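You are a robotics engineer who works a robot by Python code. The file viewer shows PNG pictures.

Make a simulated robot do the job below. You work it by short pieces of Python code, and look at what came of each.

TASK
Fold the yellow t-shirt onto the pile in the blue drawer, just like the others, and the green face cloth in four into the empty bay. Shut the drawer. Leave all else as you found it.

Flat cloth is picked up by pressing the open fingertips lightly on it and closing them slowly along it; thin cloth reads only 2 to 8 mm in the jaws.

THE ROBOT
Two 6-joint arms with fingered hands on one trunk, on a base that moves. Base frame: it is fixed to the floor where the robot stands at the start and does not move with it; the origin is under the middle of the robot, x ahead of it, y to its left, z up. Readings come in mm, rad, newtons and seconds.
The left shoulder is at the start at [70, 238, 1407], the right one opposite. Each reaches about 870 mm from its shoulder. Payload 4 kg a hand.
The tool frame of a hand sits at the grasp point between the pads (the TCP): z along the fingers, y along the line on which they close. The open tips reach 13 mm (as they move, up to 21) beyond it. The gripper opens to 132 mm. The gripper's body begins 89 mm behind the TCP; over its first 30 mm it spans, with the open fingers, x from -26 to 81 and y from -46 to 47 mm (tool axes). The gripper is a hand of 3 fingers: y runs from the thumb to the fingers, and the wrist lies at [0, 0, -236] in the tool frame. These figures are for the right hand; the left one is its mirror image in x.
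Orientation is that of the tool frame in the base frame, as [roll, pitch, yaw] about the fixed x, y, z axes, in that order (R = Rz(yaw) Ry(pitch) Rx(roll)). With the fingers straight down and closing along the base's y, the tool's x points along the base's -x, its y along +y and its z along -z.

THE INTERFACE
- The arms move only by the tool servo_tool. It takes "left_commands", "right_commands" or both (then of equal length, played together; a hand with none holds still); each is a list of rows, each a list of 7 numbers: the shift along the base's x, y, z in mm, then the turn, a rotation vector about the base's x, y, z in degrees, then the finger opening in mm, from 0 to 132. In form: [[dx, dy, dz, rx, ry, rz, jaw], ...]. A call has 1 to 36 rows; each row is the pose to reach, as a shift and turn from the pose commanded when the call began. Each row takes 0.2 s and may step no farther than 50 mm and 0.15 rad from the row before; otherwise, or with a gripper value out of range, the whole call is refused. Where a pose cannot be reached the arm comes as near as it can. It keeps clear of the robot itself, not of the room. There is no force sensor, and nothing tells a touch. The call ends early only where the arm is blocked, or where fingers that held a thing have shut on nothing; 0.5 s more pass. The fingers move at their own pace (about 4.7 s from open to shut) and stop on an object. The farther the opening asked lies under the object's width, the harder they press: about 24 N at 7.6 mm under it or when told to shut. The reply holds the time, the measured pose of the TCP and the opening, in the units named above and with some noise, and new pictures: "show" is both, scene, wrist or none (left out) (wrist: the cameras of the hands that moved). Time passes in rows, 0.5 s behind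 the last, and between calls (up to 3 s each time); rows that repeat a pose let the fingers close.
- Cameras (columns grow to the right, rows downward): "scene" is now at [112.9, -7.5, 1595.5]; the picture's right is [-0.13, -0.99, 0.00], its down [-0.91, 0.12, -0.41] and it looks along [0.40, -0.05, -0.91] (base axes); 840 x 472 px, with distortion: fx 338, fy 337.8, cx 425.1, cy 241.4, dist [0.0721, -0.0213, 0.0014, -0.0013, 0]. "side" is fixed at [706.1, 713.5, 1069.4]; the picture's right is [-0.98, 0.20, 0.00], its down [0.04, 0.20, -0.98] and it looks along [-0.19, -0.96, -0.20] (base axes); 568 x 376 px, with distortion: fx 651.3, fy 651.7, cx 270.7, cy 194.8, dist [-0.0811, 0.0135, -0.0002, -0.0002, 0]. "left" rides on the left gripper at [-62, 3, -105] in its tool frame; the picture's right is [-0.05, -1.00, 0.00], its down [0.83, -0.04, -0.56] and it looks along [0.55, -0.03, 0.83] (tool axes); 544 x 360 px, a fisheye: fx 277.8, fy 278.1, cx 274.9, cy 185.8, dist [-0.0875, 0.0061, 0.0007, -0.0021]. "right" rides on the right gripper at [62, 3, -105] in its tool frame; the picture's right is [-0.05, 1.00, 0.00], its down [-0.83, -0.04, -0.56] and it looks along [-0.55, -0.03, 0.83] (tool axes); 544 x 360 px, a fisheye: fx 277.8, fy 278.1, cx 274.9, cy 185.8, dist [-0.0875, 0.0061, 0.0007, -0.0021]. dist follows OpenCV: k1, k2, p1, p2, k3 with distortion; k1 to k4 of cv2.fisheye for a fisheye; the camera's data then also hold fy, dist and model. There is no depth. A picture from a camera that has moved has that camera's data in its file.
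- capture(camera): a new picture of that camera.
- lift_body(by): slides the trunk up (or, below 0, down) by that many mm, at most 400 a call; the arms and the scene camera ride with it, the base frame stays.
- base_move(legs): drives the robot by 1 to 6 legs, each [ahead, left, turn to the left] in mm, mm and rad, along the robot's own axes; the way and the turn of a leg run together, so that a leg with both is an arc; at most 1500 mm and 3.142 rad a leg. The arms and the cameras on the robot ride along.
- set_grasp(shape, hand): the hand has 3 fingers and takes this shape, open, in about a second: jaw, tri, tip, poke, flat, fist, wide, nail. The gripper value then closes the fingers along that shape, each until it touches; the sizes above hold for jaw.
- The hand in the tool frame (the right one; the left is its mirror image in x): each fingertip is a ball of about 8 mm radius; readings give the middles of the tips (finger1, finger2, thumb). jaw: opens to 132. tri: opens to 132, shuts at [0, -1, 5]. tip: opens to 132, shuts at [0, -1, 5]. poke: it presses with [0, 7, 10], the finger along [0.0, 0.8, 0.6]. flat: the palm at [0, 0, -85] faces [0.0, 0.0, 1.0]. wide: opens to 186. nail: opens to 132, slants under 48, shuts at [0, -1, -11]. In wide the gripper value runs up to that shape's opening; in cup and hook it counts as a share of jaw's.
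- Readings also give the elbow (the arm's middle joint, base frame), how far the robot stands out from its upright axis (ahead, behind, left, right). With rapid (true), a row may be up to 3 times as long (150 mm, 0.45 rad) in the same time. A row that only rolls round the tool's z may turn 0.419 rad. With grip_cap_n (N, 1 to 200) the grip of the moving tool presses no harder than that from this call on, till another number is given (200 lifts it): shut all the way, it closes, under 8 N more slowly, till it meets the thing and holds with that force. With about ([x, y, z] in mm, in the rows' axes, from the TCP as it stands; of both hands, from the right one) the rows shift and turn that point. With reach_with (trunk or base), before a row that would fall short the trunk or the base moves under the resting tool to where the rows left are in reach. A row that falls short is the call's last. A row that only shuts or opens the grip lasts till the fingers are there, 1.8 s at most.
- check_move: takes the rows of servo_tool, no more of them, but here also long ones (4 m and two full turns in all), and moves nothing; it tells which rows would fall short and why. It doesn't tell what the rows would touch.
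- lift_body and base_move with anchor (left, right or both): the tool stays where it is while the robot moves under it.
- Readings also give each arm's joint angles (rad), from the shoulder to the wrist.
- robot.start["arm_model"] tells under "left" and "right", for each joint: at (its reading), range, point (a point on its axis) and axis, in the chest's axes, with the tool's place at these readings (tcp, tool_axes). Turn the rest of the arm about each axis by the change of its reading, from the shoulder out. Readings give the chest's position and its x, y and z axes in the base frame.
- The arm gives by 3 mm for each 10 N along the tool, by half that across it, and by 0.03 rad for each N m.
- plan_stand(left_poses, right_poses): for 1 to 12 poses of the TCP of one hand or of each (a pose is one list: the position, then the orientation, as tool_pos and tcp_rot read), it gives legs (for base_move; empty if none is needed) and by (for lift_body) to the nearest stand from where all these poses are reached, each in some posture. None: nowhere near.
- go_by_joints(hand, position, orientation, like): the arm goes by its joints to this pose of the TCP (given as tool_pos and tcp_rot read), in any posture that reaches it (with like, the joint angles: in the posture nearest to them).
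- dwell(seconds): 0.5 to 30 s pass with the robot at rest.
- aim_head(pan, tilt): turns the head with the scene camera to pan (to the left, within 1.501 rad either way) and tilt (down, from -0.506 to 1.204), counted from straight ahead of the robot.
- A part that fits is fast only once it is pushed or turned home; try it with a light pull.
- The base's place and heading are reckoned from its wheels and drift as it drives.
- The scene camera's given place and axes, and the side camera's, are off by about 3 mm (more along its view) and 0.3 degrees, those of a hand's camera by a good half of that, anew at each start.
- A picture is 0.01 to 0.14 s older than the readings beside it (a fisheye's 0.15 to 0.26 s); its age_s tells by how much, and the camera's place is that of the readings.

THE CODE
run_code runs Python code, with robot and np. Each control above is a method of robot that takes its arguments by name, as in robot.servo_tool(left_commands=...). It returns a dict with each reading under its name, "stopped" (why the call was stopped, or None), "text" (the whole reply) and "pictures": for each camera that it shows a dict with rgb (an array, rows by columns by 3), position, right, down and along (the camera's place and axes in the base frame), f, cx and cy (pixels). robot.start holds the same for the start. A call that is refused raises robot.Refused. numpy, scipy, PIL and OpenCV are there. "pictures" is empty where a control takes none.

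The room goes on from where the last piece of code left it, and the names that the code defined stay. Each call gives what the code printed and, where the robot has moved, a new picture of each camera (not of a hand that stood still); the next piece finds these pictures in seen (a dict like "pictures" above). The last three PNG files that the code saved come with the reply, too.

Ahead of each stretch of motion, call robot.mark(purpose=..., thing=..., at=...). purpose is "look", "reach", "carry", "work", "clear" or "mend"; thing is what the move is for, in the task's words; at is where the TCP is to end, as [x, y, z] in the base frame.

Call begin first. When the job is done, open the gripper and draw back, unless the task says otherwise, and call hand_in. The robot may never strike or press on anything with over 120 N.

Request:
begin()

```text
The code runs in /workdir/runs/start0.
time: 0.0
left_tool_pos: [472.5, 210.6, 940.5]
left_tcp_rot: [3.142, -0.002, 3.142]
left_gripper_width: 131.8
left_shape: jaw
left_fingertips: [[-12.4, 74.1, 5.1], [11.3, 74.6, 5.0], [0.4, -74.4, 4.4]]
left_joint angles: [0.202, -0.089, 0.0, 1.714, -0.094, -1.915, 1.557]
left_elbow: [163.0, 209.0, 1100.0]
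right_tool_pos: [478.8, -195.9, 969.9]
right_tcp_rot: [3.14, -0.002, -3.141]
right_gripper_width: 131.8
right_shape: jaw
right_fingertips: [[11.6, 73.3, 5.1], [-11.7, 74.4, 5.2], [-0.5, -74.2, 4.0]]
right_joint angles: [0.246, -0.141, 0.0, 1.747, -0.148, -1.99, -1.599]
right_elbow: [176.0, -193.0, 1106.0]
trunk travel left (down, up): [-852.0, 88.0]
robot x, y, heading: [-3.2, -2.3, -0.002]
stands out: [560.0, 270.0, 300.0, 300.0]
chest position: [3.2, 0.1, 1406.4]
chest axes: [[1.0, 0.0, -0.0023], [0.0, 1.0, -0.0001], [0.0023, 0.0001, 1.0]]
head pan, tilt: [-0.127, 1.148]
at 0 s; pictures: scene, right, left, side
```

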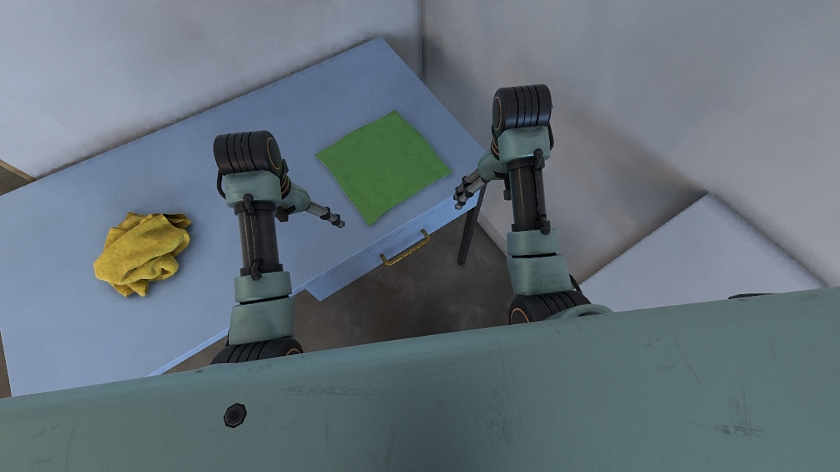

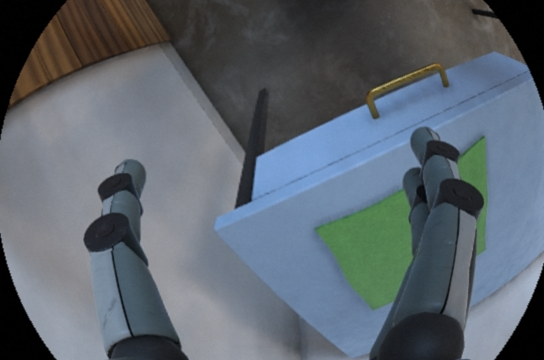

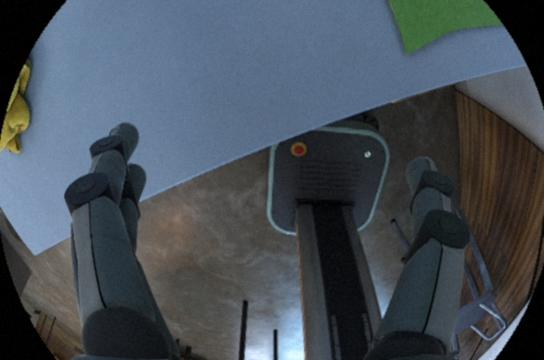

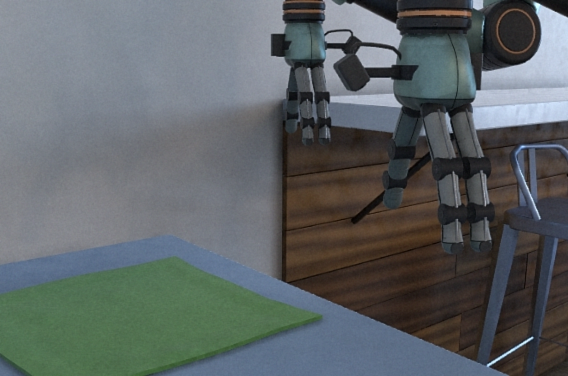

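```python
import json, os, time
print(os.getcwd())
s=robot.start
for k,v in s.items():
    if k=='pictures':
        for c,p in v.items():
            print(c,{kk:(vv if kk!='rgb' else vv.shape) for kk,vv in p.items()})
    elif k!='text':
        print(k,v)
print([m for m in dir(robot) if not m.startswith('_')])
```

```text
/workdir/runs/start0
stopped None
time 0.0
left_tool_pos [472.5, 210.6, 940.5]
left_tcp_rot [3.142, -0.002, 3.142]
left_gripper_width 131.8
left_shape jaw
left_fingertips [[-12.4, 74.1, 5.1], [11.3, 74.6, 5.0], [0.4, -74.4, 4.4]]
left_joint angles [0.202, -0.089, 0.0, 1.714, -0.094, -1.915, 1.557]
left_elbow [163.0, 209.0, 1100.0]
right_tool_pos [478.8, -195.9, 969.9]
right_tcp_rot [3.14, -0.002, -3.141]
right_gripper_width 131.8
right_shape jaw
right_fingertips [[11.6, 73.3, 5.1], [-11.7, 74.4, 5.2], [-0.5, -74.2, 4.0]]
right_joint angles [0.246, -0.141, 0.0, 1.747, -0.148, -1.99, -1.599]
right_elbow [176.0, -193.0, 1106.0]
trunk travel left (down, up) [-852.0, 88.0]
robot x, y, heading [-3.2, -2.3, -0.002]
stands out [560.0, 270.0, 300.0, 300.0]
chest position [3.2, 0.1, 1406.4]
chest axes [[1.0, 0.0, -0.0023], [0.0, 1.0, -0.0001], [0.0023, 0.0001, 1.0]]
head pan, tilt [-0.127, 1.148]
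scene {'position': array([ 112.9,   -7.5, 1595.5]), 'right': array([-1.278e-01, -9.918e-01,  4.000e-04]), 'down': array([-0.9057,  0.1165, -0.4076]), 'along': array([ 0.4043, -0.0524, -0.9131]), 'f': 338.0, 'cx': 425.1, 'cy': 241.4, 'fy': 337.8, 'dist': array([ 0.0721, -0.0213,  0.0014, -0.0013,  0.    ]), 'model': 'radial', 'age_s': 0.097, 'rgb': (472, 840, 3)}
right {'position': array([ 416.8, -193. , 1075.4]), 'right': array([0.0507, 0.9987, 0.0011]), 'down': array([ 0.8312, -0.0428,  0.5542]), 'along': array([ 0.5535, -0.0272, -0.8324]), 'f': 277.8, 'cx': 274.9, 'cy': 185.8, 'fy': 278.1, 'dist': array([-0.0875,  0.0061,  0.0007, -0.0021]), 'model': 'fisheye', 'age_s': 0.183, 'rgb': (360, 544, 3)}
left {'position': array([ 534.6,  212.9, 1044.7]), 'right': array([ 5.200e-02, -9.987e-01, -8.000e-04]), 'down': array([-0.8298, -0.0436,  0.5564]), 'along': array([-0.5556, -0.0282, -0.8309]), 'f': 277.8, 'cx': 274.9, 'cy': 185.8, 'fy': 278.1, 'dist': array([-0.0875,  0.0061,  0.0007, -0.0021]), 'model': 'fisheye', 'age_s': 0.167, 'rgb': (360, 544, 3)}
side {'position': array([ 706.1,  713.5, 1069.4]), 'right': array([-0.9807,  0.1956,  0.    ]), 'down': array([ 0.0398,  0.1995, -0.9791]), 'along': array([-0.1915, -0.9602, -0.2034]), 'f': 651.3, 'cx': 270.7, 'cy': 194.8, 'fy': 651.7, 'dist': array([-0.0811,  0.0135, -0.0002, -0.0002,  0.    ]), 'model': 'radial', 'age_s': 0.089, 'rgb': (376, 568, 3)}
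arm_model {'left': {'at': [0.20159, -0.08954, 0.0, 1.71374, -0.09372, -1.91463, 1.55648], 'range': [[-1.15192, 2.96706], [-0.40143, 2.56563], [0.0, 0.0], [0.03491, 2.51327], [-2.86234, 2.86234], [-2.00713, 2.00713], [-3.00197, 3.00197]], 'point': [[66.8, 167.8, 0.6], [66.8, 237.6, 0.6], [86.2, 229.0, -93.2], [160.7, 209.0, -306.0], [265.8, 207.6, -299.7], [467.6, 210.3, -226.9], [467.7, 210.4, -281.9]], 'axis': [[0.0, -1.0, -0.0001], [0.9793, 0.0, 0.2025], [0.0, 0.0, 0.0], [-0.0181, -0.996, 0.0874], [-0.9405, -0.0127, -0.3394], [0.0137, -0.9999, -0.0006], [-0.0025, -0.0006, 1.0]], 'slides': [False, False, False, False, False, False, False], 'tcp': [468.2, 210.5, -463.3], 'tool_axes': [[-1.0, 0.0005, -0.0025], [0.0005, 1.0, 0.0006], [0.0025, 0.0006, -1.0]]}, 'right': {'at': [0.24574, -0.14102, 0.0, 1.74655, -0.14853, -1.98968, -1.59802], 'range': [[-1.15192, 2.96706], [-0.40143, 2.56563], [0.0, 0.0], [0.03491, 2.51327], [-2.86234, 2.86234], [-2.00713, 2.00713], [-3.00197, 3.00197]], 'point': [[66.8, -168.0, 0.6], [66.8, -237.8, 0.6], [90.1, -224.2, -91.7], [173.7, -192.7, -299.7], [278.0, -191.1, -285.4], [473.6, -196.3, -197.5], [473.8, -196.3, -252.5]], 'axis': [[0.0, -1.0, -0.0001], [-0.9694, 0.0, -0.2455], [0.0, 0.0, 0.0], [0.0345, -0.9901, -0.1362], [0.912, -0.0246, 0.4096], [-0.0264, -0.9997, -0.0012], [0.0032, 0.0011, -1.0]], 'slides': [False, False, False, False, False, False, False], 'tcp': [474.3, -196.1, -433.9], 'tool_axes': [[-1.0, -0.0008, -0.0032], [-0.0008, 1.0, 0.0011], [0.0032, 0.0011, -1.0]]}}
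['Refused', 'start']
at 0 s; pictures: none, as the robot has not moved
```

```python
lib = r'''
import numpy as np, cv2
from PIL import Image
from scipy.spatial.transform import Rotation as Rot
def camR(p): return np.array([p['right'],p['down'],p['along']],float)
def camK(p): return np.array([[p['f'],0,p['cx']],[0,p.get('fy',p['f']),p['cy']],[0,0,1.]])
def proj(p,X):
    X=np.atleast_2d(np.array(X,float)); c=(X-np.array(p['position']))@camR(p).T
    d=np.array(p['dist'],float)
    if p['model']=='fisheye':
        r=np.hypot(c[:,0],c[:,1]); th=np.arctan2(r,c[:,2])
        td=th*(1+d[0]*th**2+d[1]*th**4+d[2]*th**6+d[3]*th**8)
        s=td/np.maximum(r,1e-9); x=c[:,0]*s; y=c[:,1]*s
        bad=th>1.45
    else:
        z=np.where(c[:,2]>1e-6,c[:,2],1e-6); a=c[:,0]/z; b=c[:,1]/z; r2=a*a+b*b
        k=1+d[0]*r2+d[1]*r2**2+d[4]*r2**3
        x=a*k+2*d[2]*a*b+d[3]*(r2+2*a*a); y=b*k+d[2]*(r2+2*b*b)+2*d[3]*a*b
        bad=(c[:,2]<=0)|(r2>2.6)
    uv=np.stack([p['f']*x+p['cx'],p.get('fy',p['f'])*y+p['cy']],1)
    uv[bad]=-1000
    return uv
def ray(p,uv):
    uv=np.atleast_2d(np.array(uv,float)); d=np.array(p['dist'],float)
    x=(uv[:,0]-p['cx'])/p['f']; y=(uv[:,1]-p['cy'])/p.get('fy',p['f'])
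    if p['model']=='fisheye':
        td=np.hypot(x,y); th=td.copy()
        for i in range(30):
            f=th*(1+d[0]*th**2+d[1]*th**4+d[2]*th**6+d[3]*th**8)-td
            df=1+3*d[0]*th**2+5*d[1]*th**4+7*d[2]*th**6+9*d[3]*th**8
            th=th-f/df
        s=np.sin(th)/np.maximum(td,1e-9); c=np.stack([x*s,y*s,np.cos(th)],1)
    else:
        a=x.copy(); b=y.copy()
        for i in range(50):
            r2=a*a+b*b; k=1+d[0]*r2+d[1]*r2**2+d[4]*r2**3
            a=(x-2*d[2]*a*b-d[3]*(r2+2*a*a))/k; b=(y-d[2]*(r2+2*b*b)-2*d[3]*a*b)/k
        c=np.stack([a,b,np.ones_like(a)],1); c/=np.linalg.norm(c,axis=1)[:,None]
    return c@camR(p)
def onz(p,uv,z):
    r=ray(p,uv); o=np.array(p['position'],float); t=(z-o[2])/r[:,2]
    return o+r*t[:,None]
def tri(*obs):
    A=np.zeros((3,3)); b=np.zeros(3); L=[]
    for p,uv in obs:
        r=ray(p,uv)[0]; o=np.array(p['position'],float); M=np.eye(3)-np.outer(r,r); A+=M; b+=M@o; L.append((M,o))
    X=np.linalg.solve(A,b)
    return X,[round(float(np.linalg.norm(M@(X-o))),1) for M,o in L]
def save(img,name,k=1):
    im=Image.fromarray(np.ascontiguousarray(img).astype(np.uint8))
    if k!=1: im=im.resize((int(im.width*k),int(im.height*k)),Image.BICUBIC)
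    im.save(name)
def crop(p,u0,v0,u1,v1,name,k=4,step=20,gain=1.0):
    img=p['rgb'] if isinstance(p,dict) else p
    im=cv2.resize(np.clip(img[v0:v1,u0:u1]*gain,0,255).astype(np.uint8),None,fx=k,fy=k,interpolation=cv2.INTER_CUBIC)
    if step:
        for u in range((u0//step+1)*step,u1,step):
            x=int((u-u0+.5)*k); cv2.line(im,(x,0),(x,8),(255,0,0),1); cv2.putText(im,str(u),(x-10,20),0,0.35,(255,60,60),1)
        for v in range((v0//step+1)*step,v1,step):
            y=int((v-v0+.5)*k); cv2.line(im,(0,y),(8,y),(255,0,0),1); cv2.putText(im,str(v),(10,y+4),0,0.35,(255,60,60),1)
        for u in range((u0//step+1)*step,u1,step):
            for v in range((v0//step+1)*step,v1,step):
                cv2.circle(im,(int((u-u0+.5)*k),int((v-v0+.5)*k)),1,(255,0,0),-1)
    save(im,name)
'''
open('/workdir/lib.py','w').write(lib)
exec(lib)
P0=robot.start['pictures']
save(P0['scene']['rgb'],'a.png',2)
save(P0['right']['rgb'],'b.png',2.5)
save(P0['side']['rgb'],'c.png',2)
```

```text
at 0 s; pictures: a.png, b.png, c.png
```

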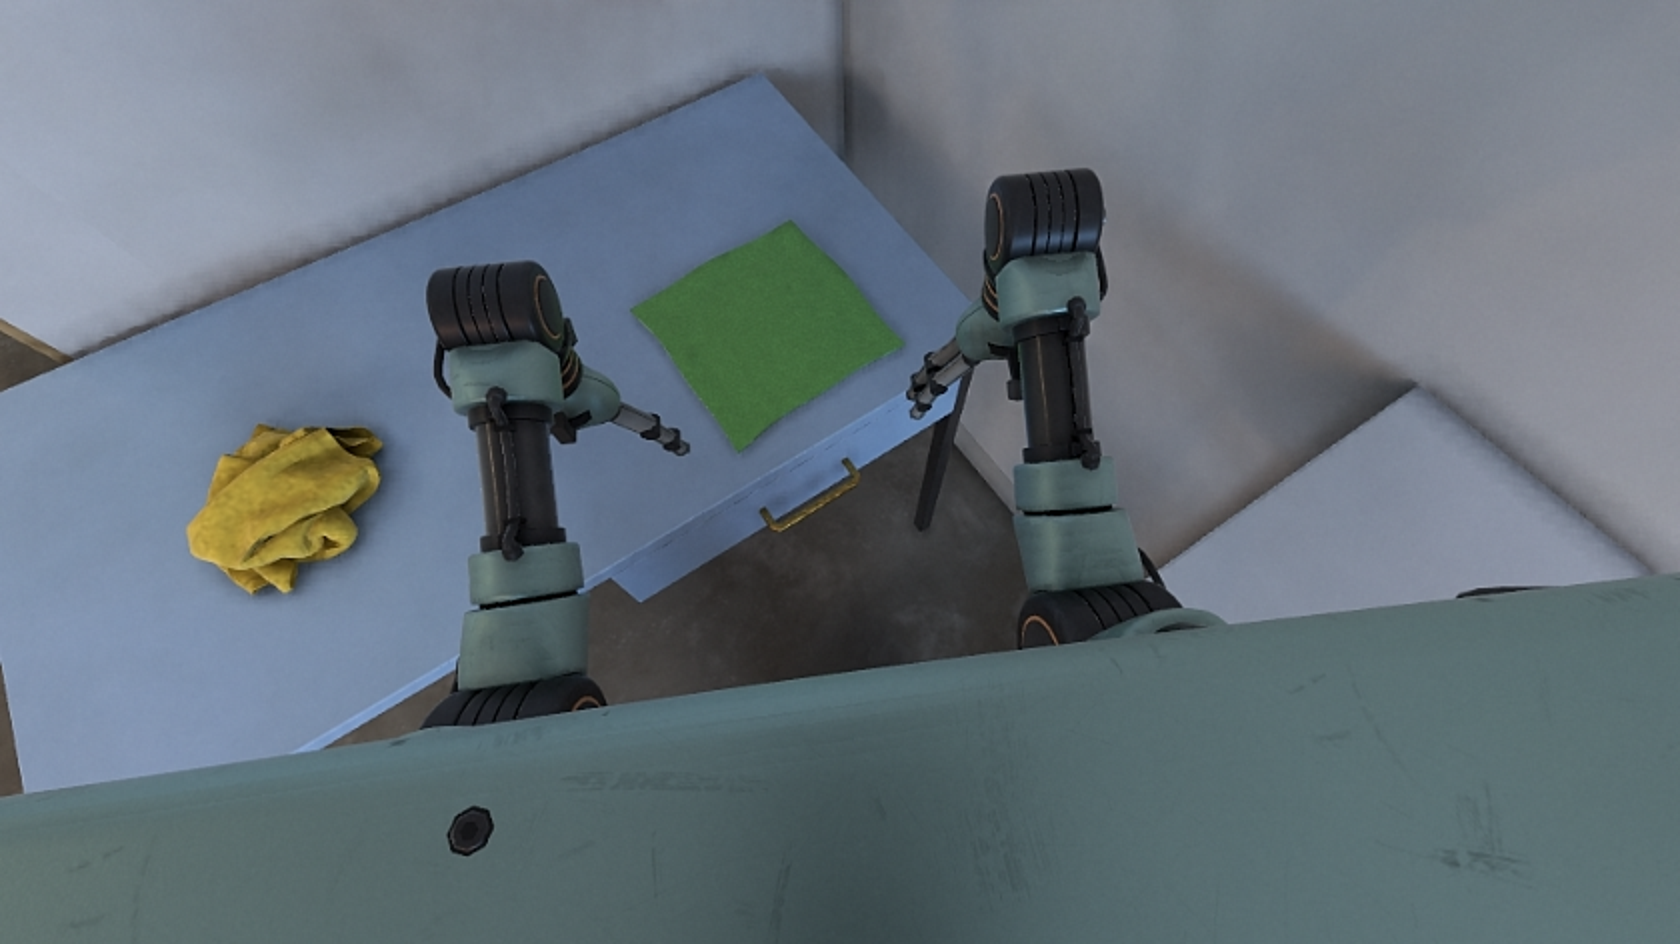

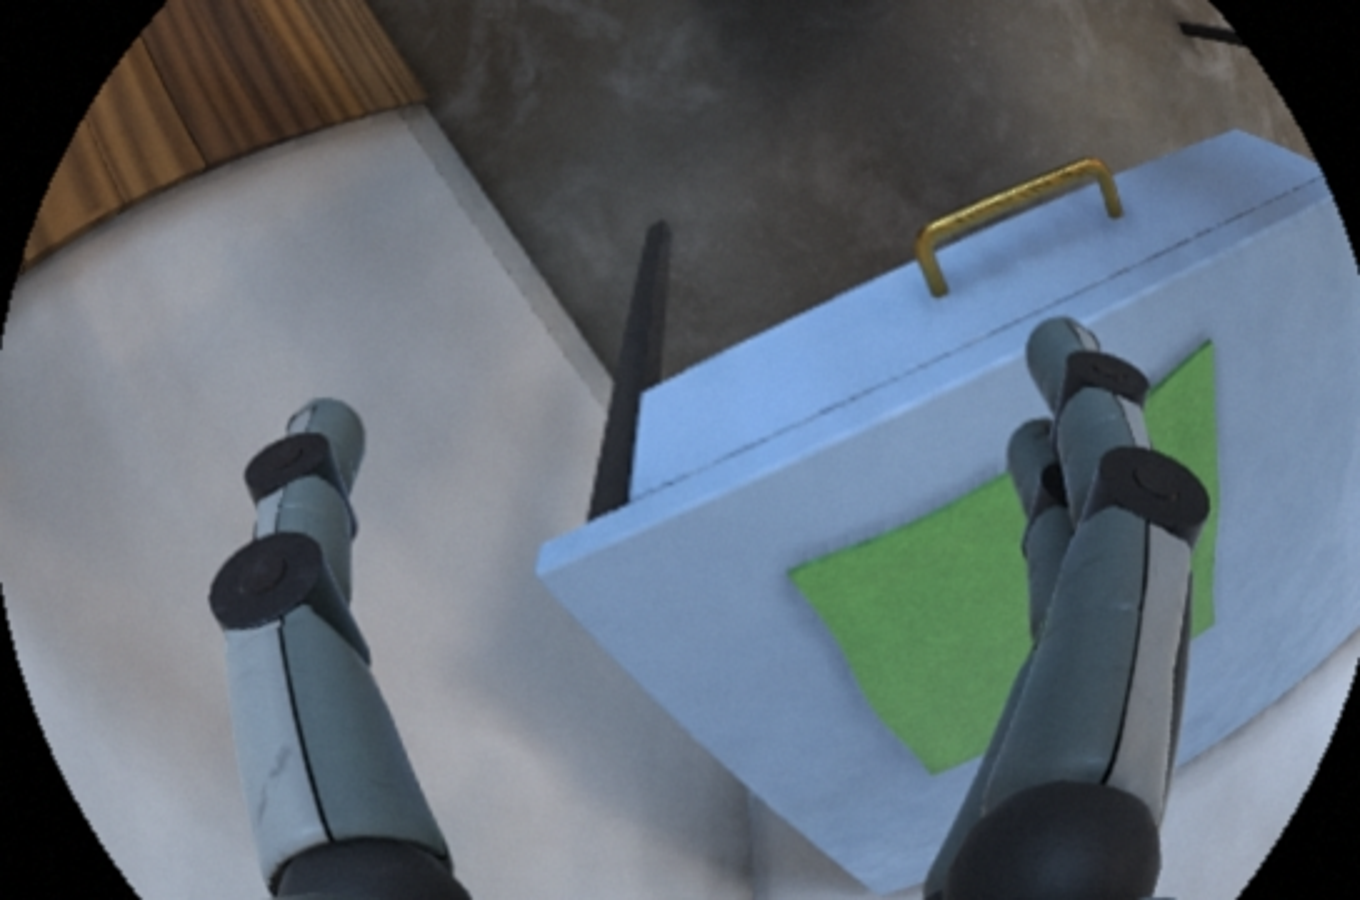

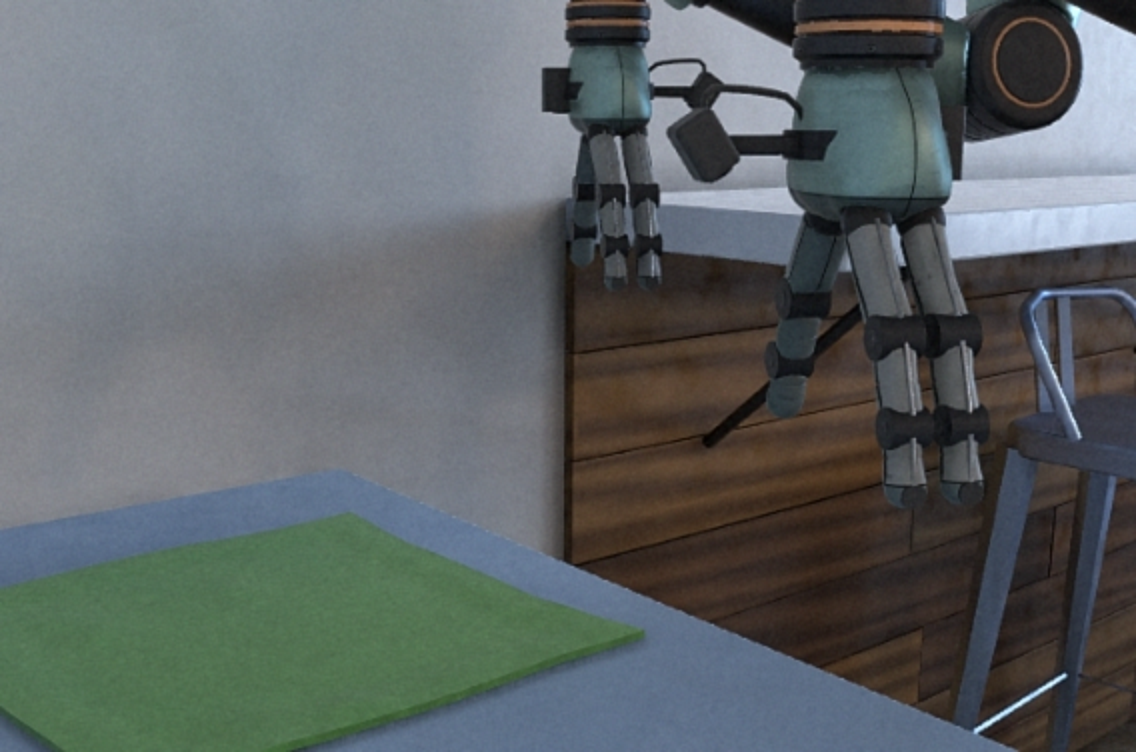

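```python
S,Rr,L,D=P0['scene'],P0['right'],P0['left'],P0['side']
h=lambda u,v,k:((u+.5)/k-.5,(v+.5)/k-.5)
print('cloth near right',tri((S,h(904,345,2)),(Rr,h(790,572,2.5)),(D,h(349,513,2))))
print('cloth near left',tri((S,h(739,452,2)),(Rr,h(1211,340,2.5)),(D,h(643,631,2)),(L,(408,54))))
print('cloth far right',tri((S,h(791,221,2)),(Rr,h(933,773,2.5))))
print('cloth far left',tri((S,h(631,311,2)),(Rr,h(1213,625,2.5))))
print('table corner near right',tri((Rr,h(538,574,2.5)),(D,h(338,469,2))))
print('table corner far right',tri((Rr,h(880,893,2.5)),(S,h(762,72,2))))
print('handle R root',tri((Rr,h(939,292,2.5)),(S,h(846,461,2))))
print('handle L root',tri((Rr,h(1116,213,2.5)),(S,h(764,511,2))))
print('handle R bend',tri((Rr,h(924,238,2.5)),(S,h(856,480,2))))
print('handle L bend',tri((Rr,h(1098,164,2.5)),(S,h(777,528,2))))
print('drawer bottom L',tri((Rr,h(1236,129,2.5)),(S,h(641,602,2))))
print('drawer bottom R',tri((Rr,h(641,393,2.5)),(S,h(953,410,2))))
print('leg foot', onz(S,h(922,529,2),0), onz(Rr,h(660,222,2.5),0))
print('leg foot2', onz(Rr,h(1182,29,2.5),0))
```

```text
cloth near right (array([ 667.03203272, -152.95640116,  804.77815998]), [2.5, 1.9, 1.5])
cloth near left (array([527.13244794,  88.45271407, 805.57943503]), [2.9, 2.7, 1.1, 1.4])
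cloth far right (array([904.74266701, -18.0307641 , 810.44703068]), [0.9, 0.9])
cloth far left (array([768.77902596, 221.23949304, 810.81461619]), [2.7, 2.7])
table corner near right (array([ 669.27396494, -288.74660506,  799.47817155]), [1.1, 1.1])
table corner far right (array([1.24631538e+03, 6.16389743e-01, 8.02226313e+02]), [2.9, 2.9])
handle R root (array([541.57566124, -55.25989267, 714.9540013 ]), [2.6, 2.6])
handle L root (array([480.25453771,  68.82110968, 713.13512993]), [3.2, 3.2])
handle R bend (array([510.50573102, -65.76785865, 711.7860077 ]), [2.1, 2.1])
handle L bend (array([451.75442016,  52.64262943, 711.38573501]), [1.8, 1.8])
drawer bottom L (array([390.96785535, 255.76623708, 649.00176955]), [3.0, 3.0])
drawer bottom R (array([ 617.79758347, -232.19574458,  688.17801606]), [0.4, 0.4])
leg foot [[ 672.07722891 -260.32990747    0.        ]] [[ 669.98356091 -248.89331797    0.        ]]
leg foot2 [[178.79804056 768.01805343   0.        ]]
at 0 s; pictures: none, as the robot has not moved
```

```python
ZT=800.
pts=[h(0,391,2),h(400,223,2),h(762,72,2)]
B=onz(S,pts,ZT); print(B, np.degrees(np.arctan2(*(B[0]-B[2])[[1,0]]))-90)
pts=[h(297,751,2),h(457,655,2),h(600,574,2),h(900,393,2)]
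F=onz(S,pts,ZT); print(F, np.degrees(np.arctan2(*(F[0]-F[3])[[1,0]]))-90)
print(onz(S,[h(0,660,2),h(23,793,2)],ZT))
print(onz(L,[(35,255),(200,176),(400,101),(525,66),(0,200)],ZT))
print(onz(Rr,[h(538,574,2.5),h(900,410,2.5),h(1320,203,2.5)],ZT))
```

```text
[[ 735.78997302 1014.91748421  800.        ]
 [ 974.84406968  559.86918302  800.        ]
 [1252.68700865   -1.58731541  800.        ]] 26.95353093622468
[[ 233.57762591  564.66285436  800.        ]
 [ 311.37918577  414.98982614  800.        ]
 [ 385.23692355  260.92500486  800.        ]
 [ 590.89976123 -137.42758645  800.        ]] 26.97337820321833
[[375.41586918 893.81310087 800.        ]
 [231.9119757  823.29800917 800.        ]]
[[ 140.95045283  770.18391255  800.        ]
 [ 379.34502751  285.19478504  800.        ]
 [ 477.91114563   86.54774559  800.        ]
 [ 583.66669764 -123.71327444  800.        ]
 [ 299.52316209  825.52633223  800.        ]]
[[ 667.38277199 -288.05325871  800.        ]
 [ 573.83861617 -100.55504317  800.        ]
 [ 423.22361185  203.79928797  800.        ]]
at 0 s; pictures: none, as the robot has not moved
```

```python
lib2=r'''
TF={'o':np.array([668.,-288.,0]),'th':np.radians(26.8)}
ZT=800.
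def Rz(a): return Rot.from_euler('z',a).as_matrix()
def T2B(X): return np.array(X,float)@Rz(TF['th']).T+TF['o']
def B2T(X): return (np.array(X,float)-TF['o'])@Rz(TF['th'])
def ortho(p,a0,a1,b0,b1,z=None,k=1.0,name=None,grid=50,gain=1.0,marks=None,gamma=1.0):
    z=ZT if z is None else z
    H=int((a1-a0)*k); W=int((b1-b0)*k)
    aa,bb=np.meshgrid(a1-(np.arange(H)+.5)/k,b1-(np.arange(W)+.5)/k,indexing='ij')
    X=T2B(np.stack([aa.ravel(),bb.ravel(),np.full(aa.size,z)],1))
    uv=proj(p,X).reshape(H,W,2).astype(np.float32)
    im=cv2.remap(p['rgb'],uv[...,0],uv[...,1],cv2.INTER_CUBIC)
    im=np.clip(255*(im*gain/255.)**gamma,0,255).astype(np.uint8)
    if grid:
        for a in range(int(np.ceil(a0/grid))*grid,int(a1)+1,grid):
            y=int((a1-a)*k); cv2.putText(im,str(a),(2,y+4),0,0.4,(255,40,40),1)
            for b in range(int(np.ceil(b0/grid))*grid,int(b1)+1,grid):
                x=int((b1-b)*k); cv2.line(im,(x-2,y),(x+2,y),(255,0,0),1); cv2.line(im,(x,y-2),(x,y+2),(255,0,0),1)
        for b in range(int(np.ceil(b0/grid))*grid,int(b1)+1,grid):
            x=int((b1-b)*k); cv2.putText(im,str(b),(x-12,12),0,0.4,(255,40,40),1)
    if marks is not None:
        for m in marks: cv2.circle(im,(int((b1-m[1])*k),int((a1-m[0])*k)),4,(255,0,255),1)
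    if name: save(im,name)
    return im
'''
open('/workdir/lib2.py','w').write(lib2); exec(lib2)
ortho(S,-300,750,-200,1300,name='a.png')
for n,X in dict(hR=[541.6,-55.3,715],hL=[480,68.8,713],bR=[510.5,-65.8,712],bL=[451.8,52.6,711.4],dL=[391,255.8,649],robot=[0,0,0],c1=[667,-153,805],c2=[527,88.5,805],c3=[904.7,-18,810],c4=[768.8,221,810],side=D['position']).items(): print(n,B2T(X).round(0))
crop(S,80,195,210,310,'b.png',8,0)
```

```text
hR [ -8. 265. 715.]
hL [ -7. 403. 713.]
bR [-40. 269. 712.]
bL [-39. 401. 711.]
dL [ -2. 610. 649.]
robot [-466.  558.    0.]
c1 [ 60. 121. 805.]
c2 [ 44. 400. 805.]
c3 [333. 134. 810.]
c4 [319. 409. 810.]
side [ 486.  877. 1069.]
at 0 s; pictures: a.png, b.png
```

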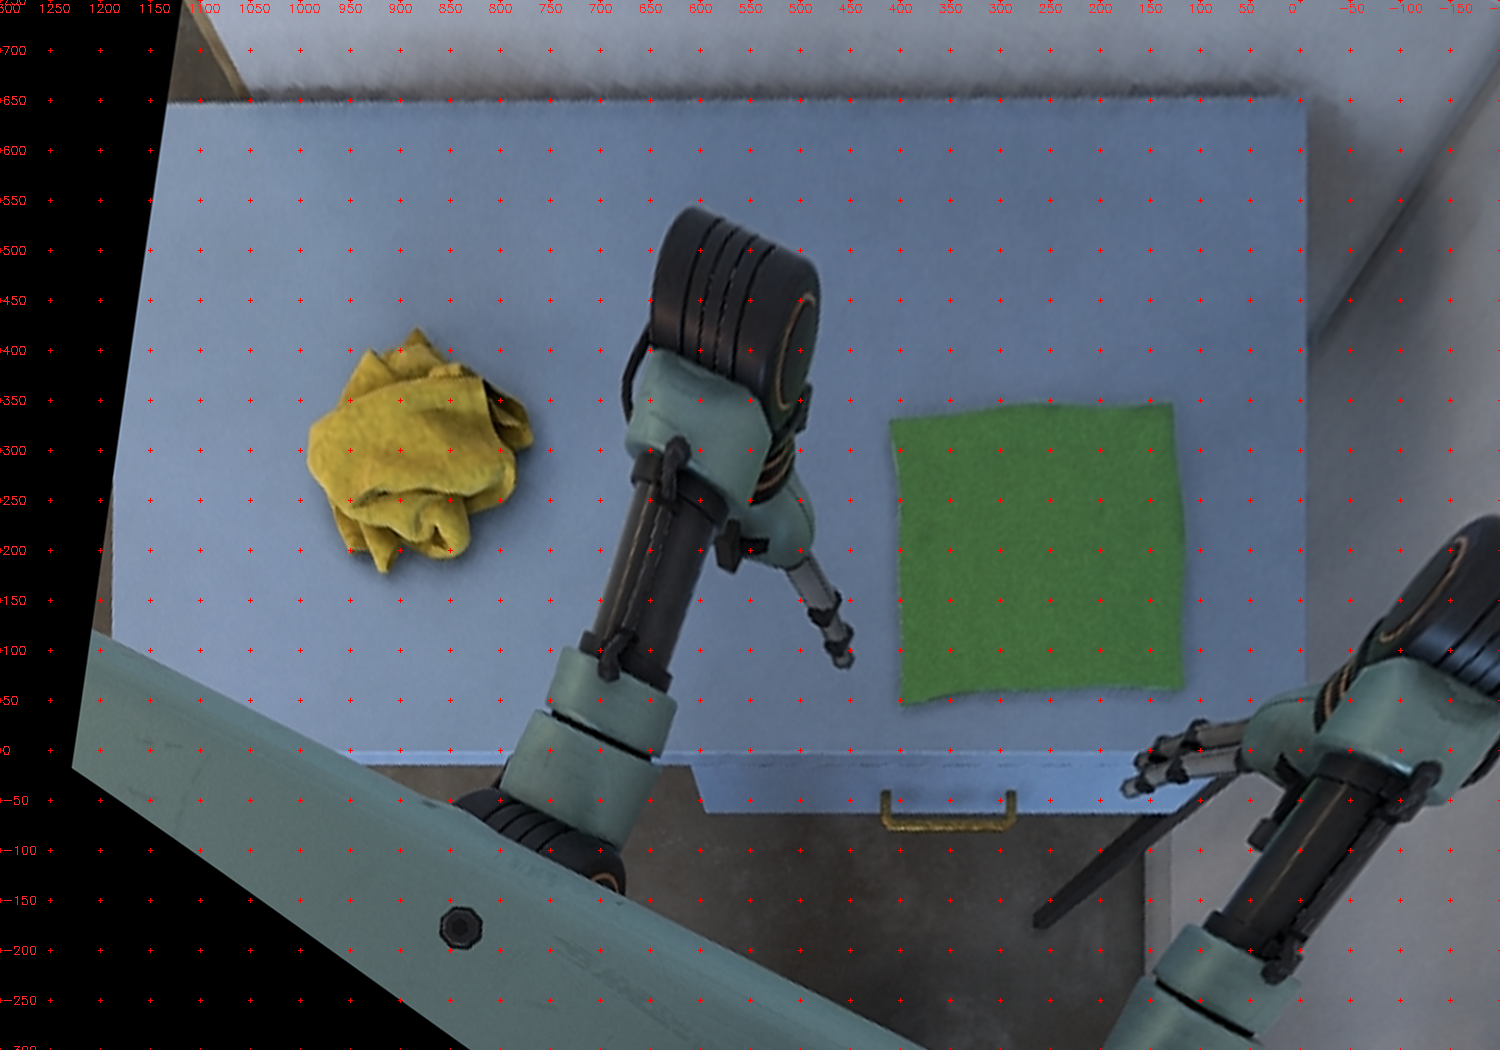

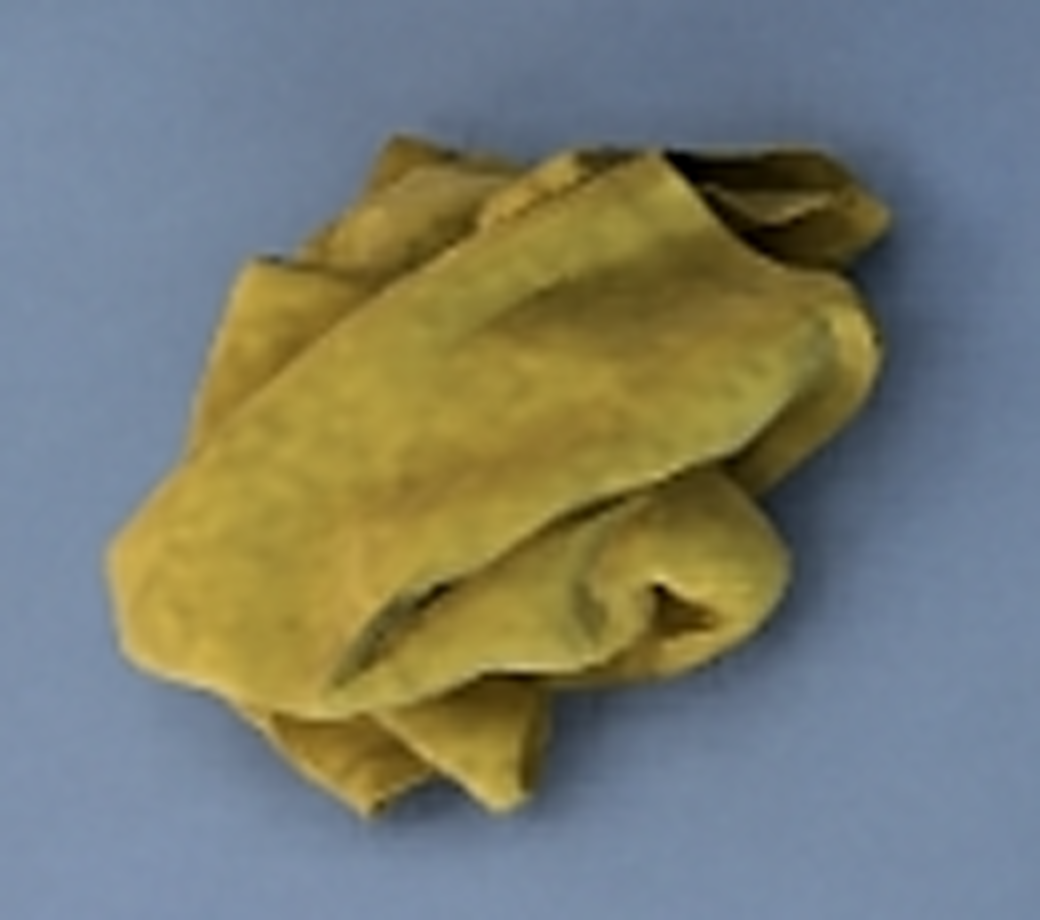

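```python
print(B2T(onz(Rr,[h(405,108,2.5),h(500,245,2.5),h(612,410,2.5),h(428,100,2.5),h(365,0,2.5)],0)).round())
X,e=tri((S,h(1416,385,2)),(D,h(566,203,2))); print(B2T(X),e)
print(B2T(onz(S,[h(1416,385,2),h(1165,570,2),h(1655,572,2)],X[2])).round())
print('base',onz(L,[(272,143),(300,129),(350,127),(385,140),(390,160),(370,222),(268,215),(275,232)],250).round())
print('base',onz(L,[(272,143),(300,129),(350,127),(385,140),(390,160),(370,222),(268,215),(275,232)],300).round())
save(L['rgb'],'a.png',2.5)
import inspect
for m in ['servo_tool','check_move','plan_stand','go_by_joints','base_move','lift_body','aim_head','mark','capture','set_grasp','dwell']:
    try: print(m, inspect.signature(getattr(robot,m)), getattr(robot,m).__doc__)
    except Exception as e: print(m,e)
```

```text
[[-389. -210.    0.]
 [ -87. -209.    0.]
 [ 271. -215.    0.]
 [-374. -169.    0.]
 [-617. -162.    0.]]
[-377.2782059  -187.24146691  986.05259994] [2.8, 2.8]
[[-376. -191.  986.]
 [-379.  157.  986.]
 [-616. -196.  986.]]
base [[ 165.  203.  250.]
 [ 218.  120.  250.]
 [ 238.  -39.  250.]
 [ 206. -172.  250.]
 [ 133. -210.  250.]
 [-152. -205.  250.]
 [-129.  205.  250.]
 [-214.  174.  250.]]
base [[ 188.  204.  300.]
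 [ 238.  125.  300.]
 [ 257.  -23.  300.]
 [ 227. -148.  300.]
 [ 158. -184.  300.]
 [-108. -179.  300.]
 [ -87.  205.  300.]
 [-167.  177.  300.]]
servo_tool (**given) None
check_move (**given) None
plan_stand (**given) None
go_by_joints (**given) None
base_move (**given) None
lift_body (**given) None
aim_head (**given) None
mark (**given) None
capture (**given) None
set_grasp (**given) None
dwell (**given) None
at 0 s; pictures: a.png
```

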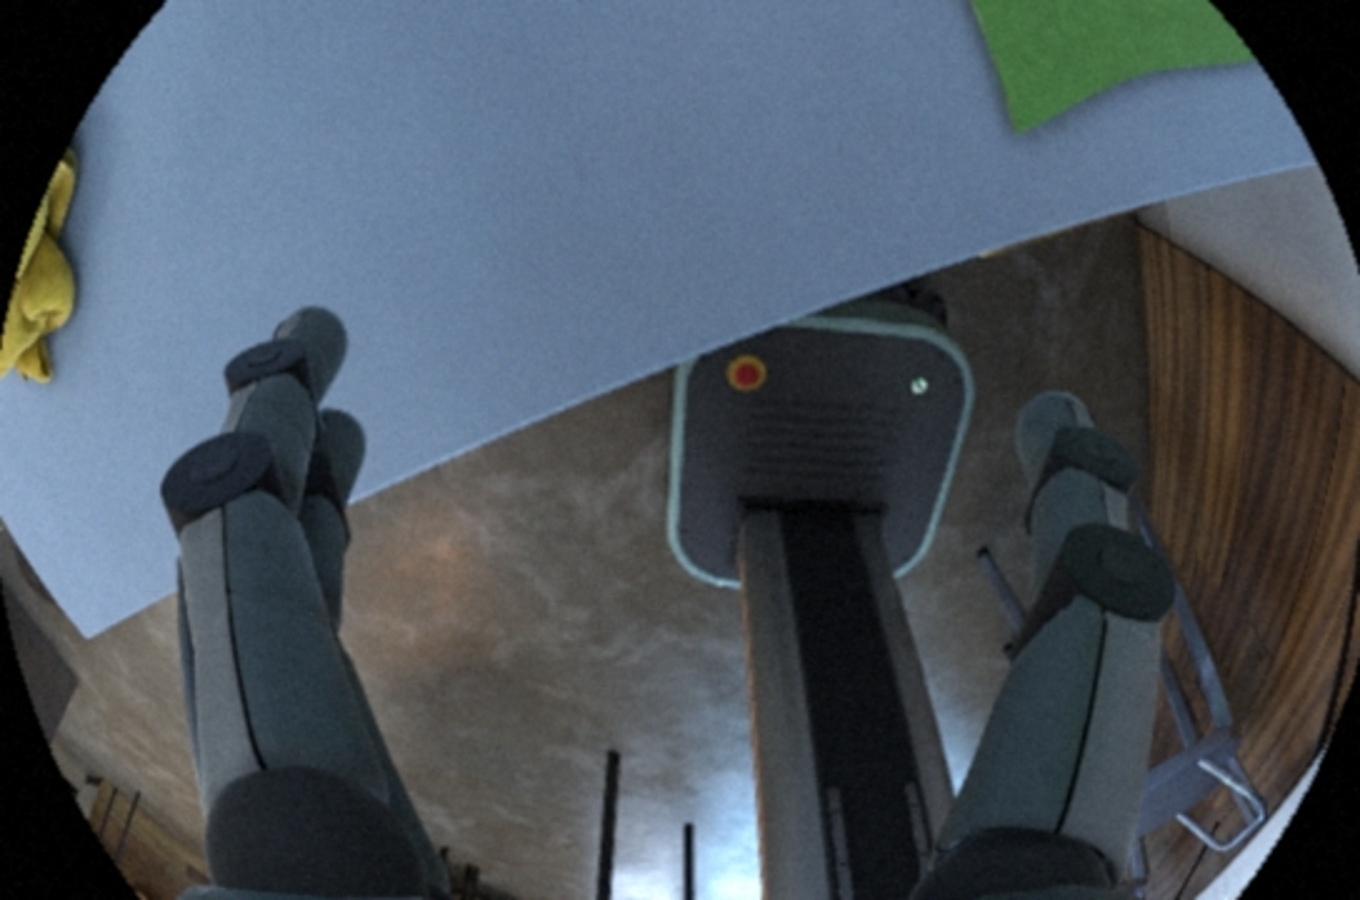

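```python
print('stool feet',B2T(onz(L,[h(983,550,2.5),h(1008,650,2.5),h(1135,500,2.5)],0)).round())
print('black legs',B2T(onz(L,[h(612,752,2.5),h(688,825,2.5),h(443,848,2.5),h(135,792,2.5)],0)).round())
print('counter base',B2T(onz(L,[h(1135,215,2.5),h(1143,400,2.5)],0)).round())
print('column',onz(L,[h(742,500,2.5),h(884,508,2.5)],280).round())
crop(D,270,60,568,376,'a.png',4,20,1.3)
crop(L,380,60,544,360,'b.png',4,20,1.5)
crop(S,500,170,840,330,'c.png',4,20,1.2)
```

```text
stool feet [[ -993.   294.     0.]
 [-1394.   264.     0.]
 [-1040.  -120.     0.]]
black legs [[-1332.  1377.     0.]
 [-1869.  1380.     0.]
 [-1862.  2483.     0.]
 [-1462.  5325.     0.]]
counter base [[-360. -178.    0.]
 [-766. -146.    0.]]
column [[-30. 110. 280.]
 [-36. -98. 280.]]
at 0 s; pictures: a.png, b.png, c.png
```

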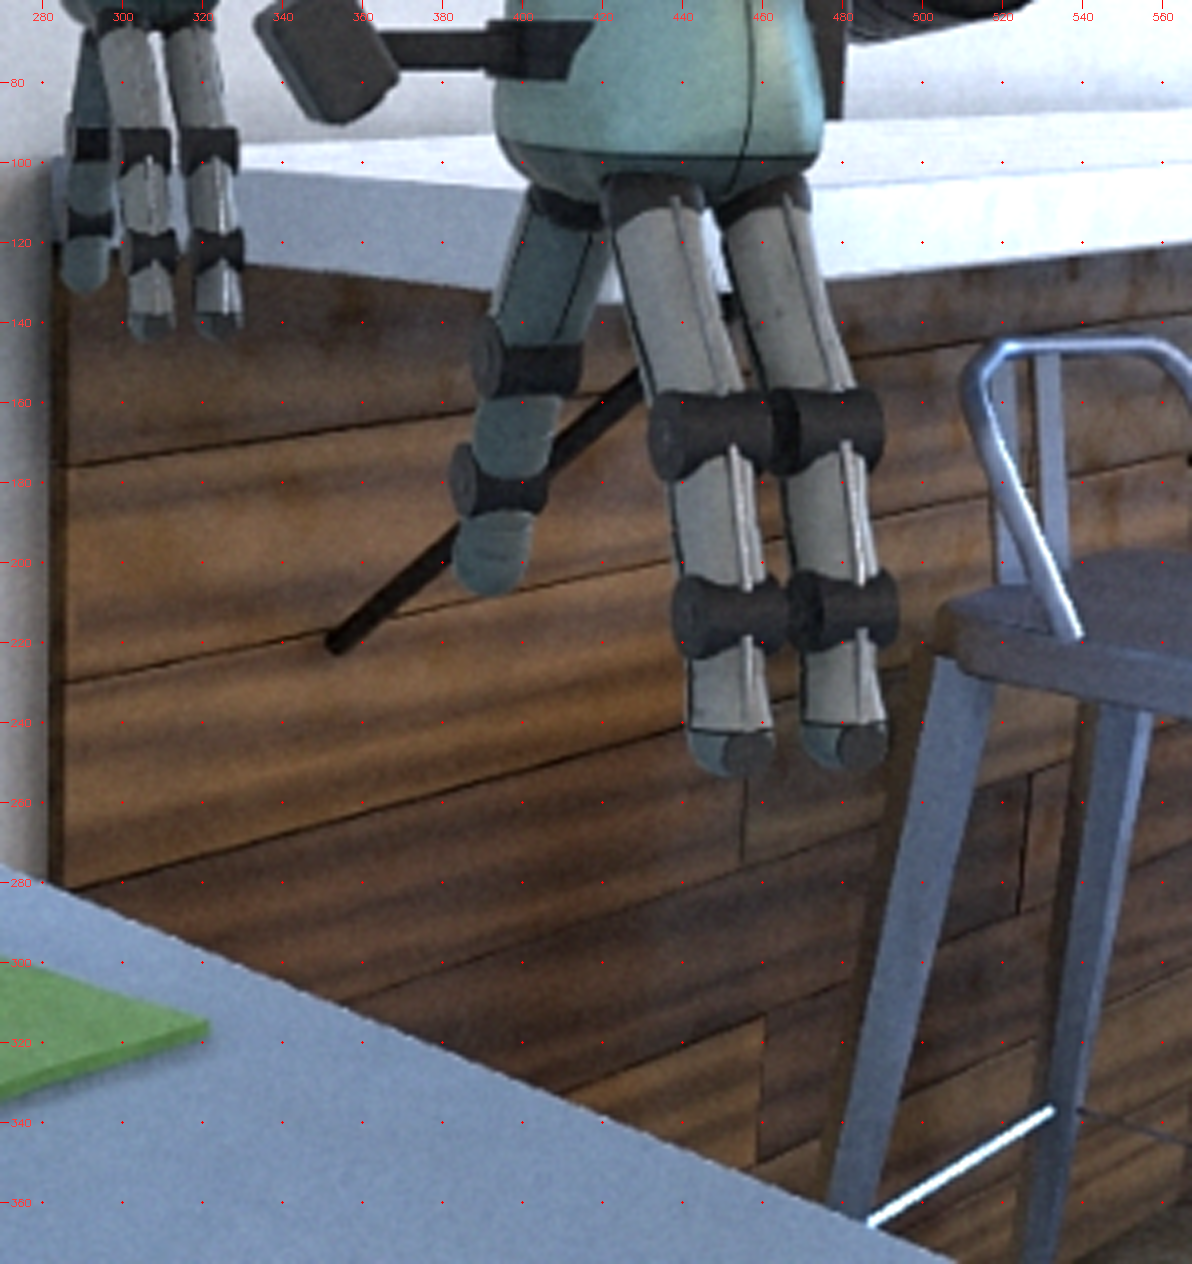

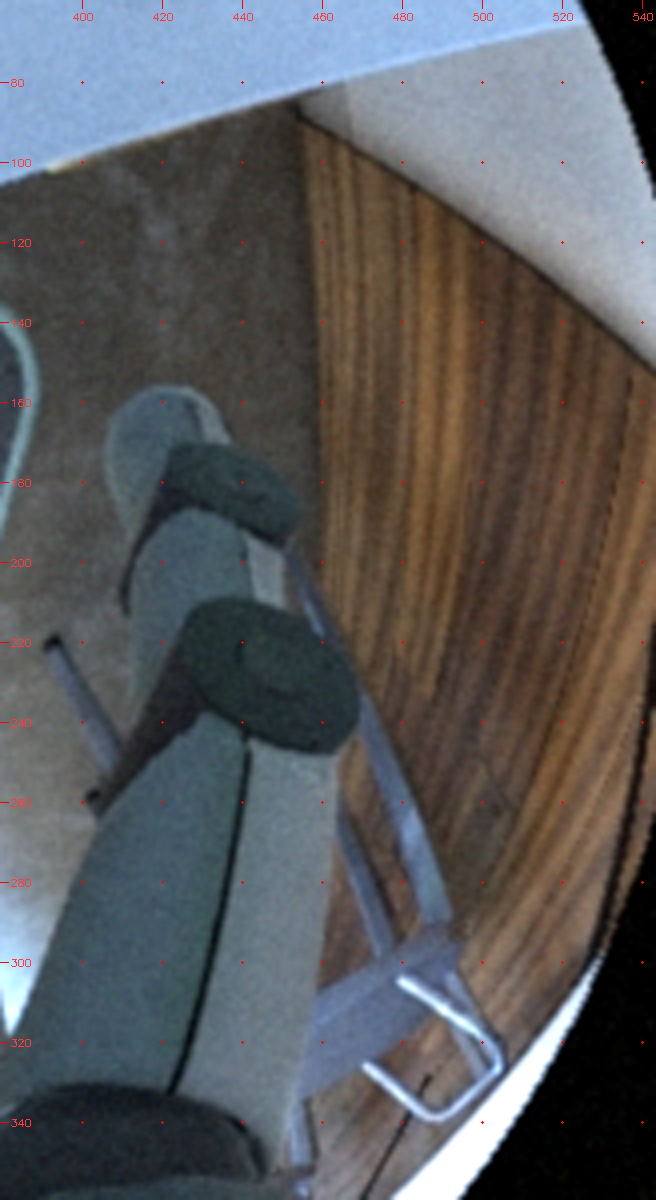

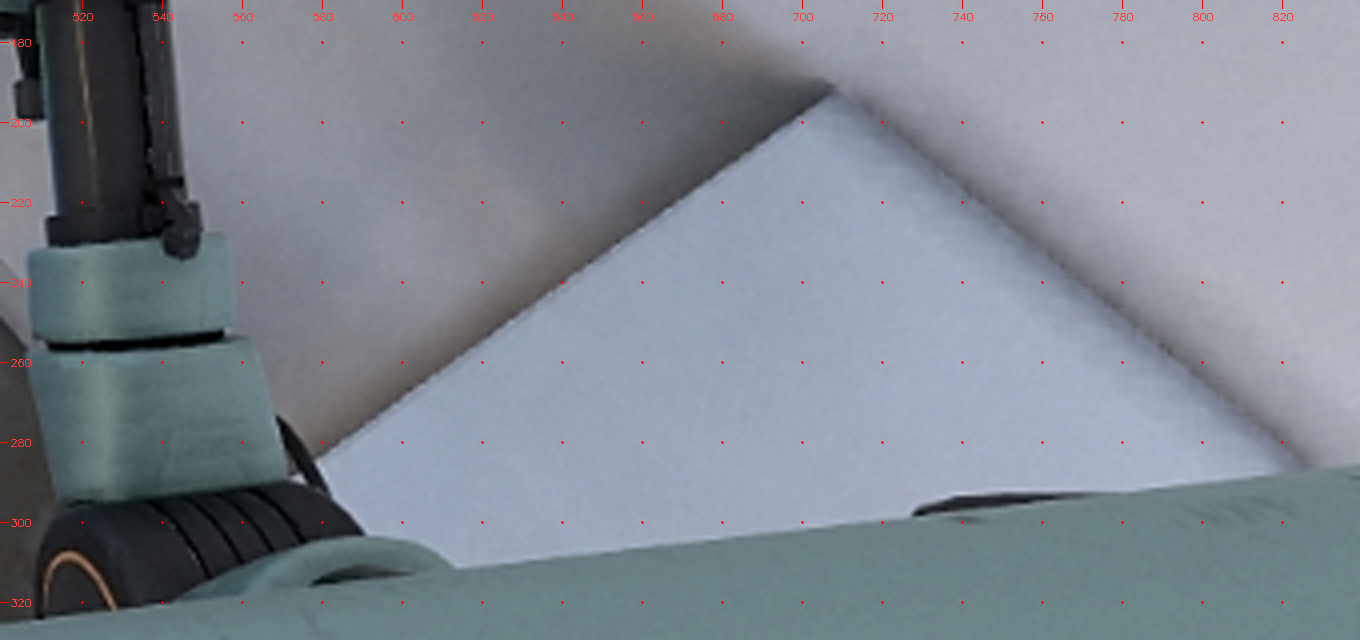

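```python
def ona(p,uv,a,ax=0):
    r=ray(p,uv)@Rz(TF['th']); o=B2T(p['position']); t=(a-o[ax])/r[:,ax]; return o+r*t[:,None]
print(ona(D,[(283,100),(283,120),(425,135),(425,108),(440,136)],-378).round())
for b in (180,200,220): print(b,ona(D,[(568,100),(568,120),(480,129),(480,105)],b,1).round().tolist())
AM=robot.start['arm_model']
def fk(hand,q):
    m=AM[hand]; R=np.eye(3); t=np.zeros(3); pts=[]
    for i in range(7):
        ax=np.array(m['axis'][i]); p=np.array(m['point'][i])
        pts.append(R@p+t)
        if np.linalg.norm(ax)<.5: continue
        Ri=Rot.from_rotvec(ax/np.linalg.norm(ax)*(q[i]-m['at'][i])).as_matrix()
        t=R@(p-Ri@p)+t; R=R@Ri
    return R@np.array(m['tcp'])+t, R@np.array(m['tool_axes']).T, np.array(pts)
for hd in ('left','right'):
    p,R,pts=fk(hd,[0]*7); print(hd,p.round(),R.round(2),pts.round())
```

```text
[[-378. -184.  987.]
 [-378. -184.  945.]
 [-378.  190.  948.]
 [-378.  187.  992.]
 [-378.  221.  949.]]
180 [[-872.0, 180.0, 989.0], [-879.0, 180.0, 946.0], [-550.0, 180.0, 946.0], [-545.0, 180.0, 990.0]]
200 [[-833.0, 200.0, 992.0], [-840.0, 200.0, 950.0], [-520.0, 200.0, 950.0], [-515.0, 200.0, 993.0]]
220 [[-794.0, 220.0, 994.0], [-801.0, 220.0, 953.0], [-490.0, 220.0, 953.0], [-486.0, 220.0, 995.0]]
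left [  69.  238. -872.] [[-0.  1.  0.]
 [ 1.  0.  0.]
 [ 0.  0. -1.]] [[  67.  168.    1.]
 [  67.  238.    1.]
 [  67.  238.  -96.]
 [  97.  238. -320.]
 [  68.  238. -421.]
 [  68.  238. -635.]
 [  68.  238. -690.]]
right [  69. -238. -872.] [[-0.  1.  0.]
 [ 1.  0. -0.]
 [-0.  0. -1.]] [[  67. -168.    1.]
 [  67. -238.    1.]
 [  67. -238.  -96.]
 [  97. -238. -320.]
 [  68. -238. -421.]
 [  68. -238. -635.]
 [  68. -238. -690.]]
at 0 s; pictures: none, as the robot has not moved
```

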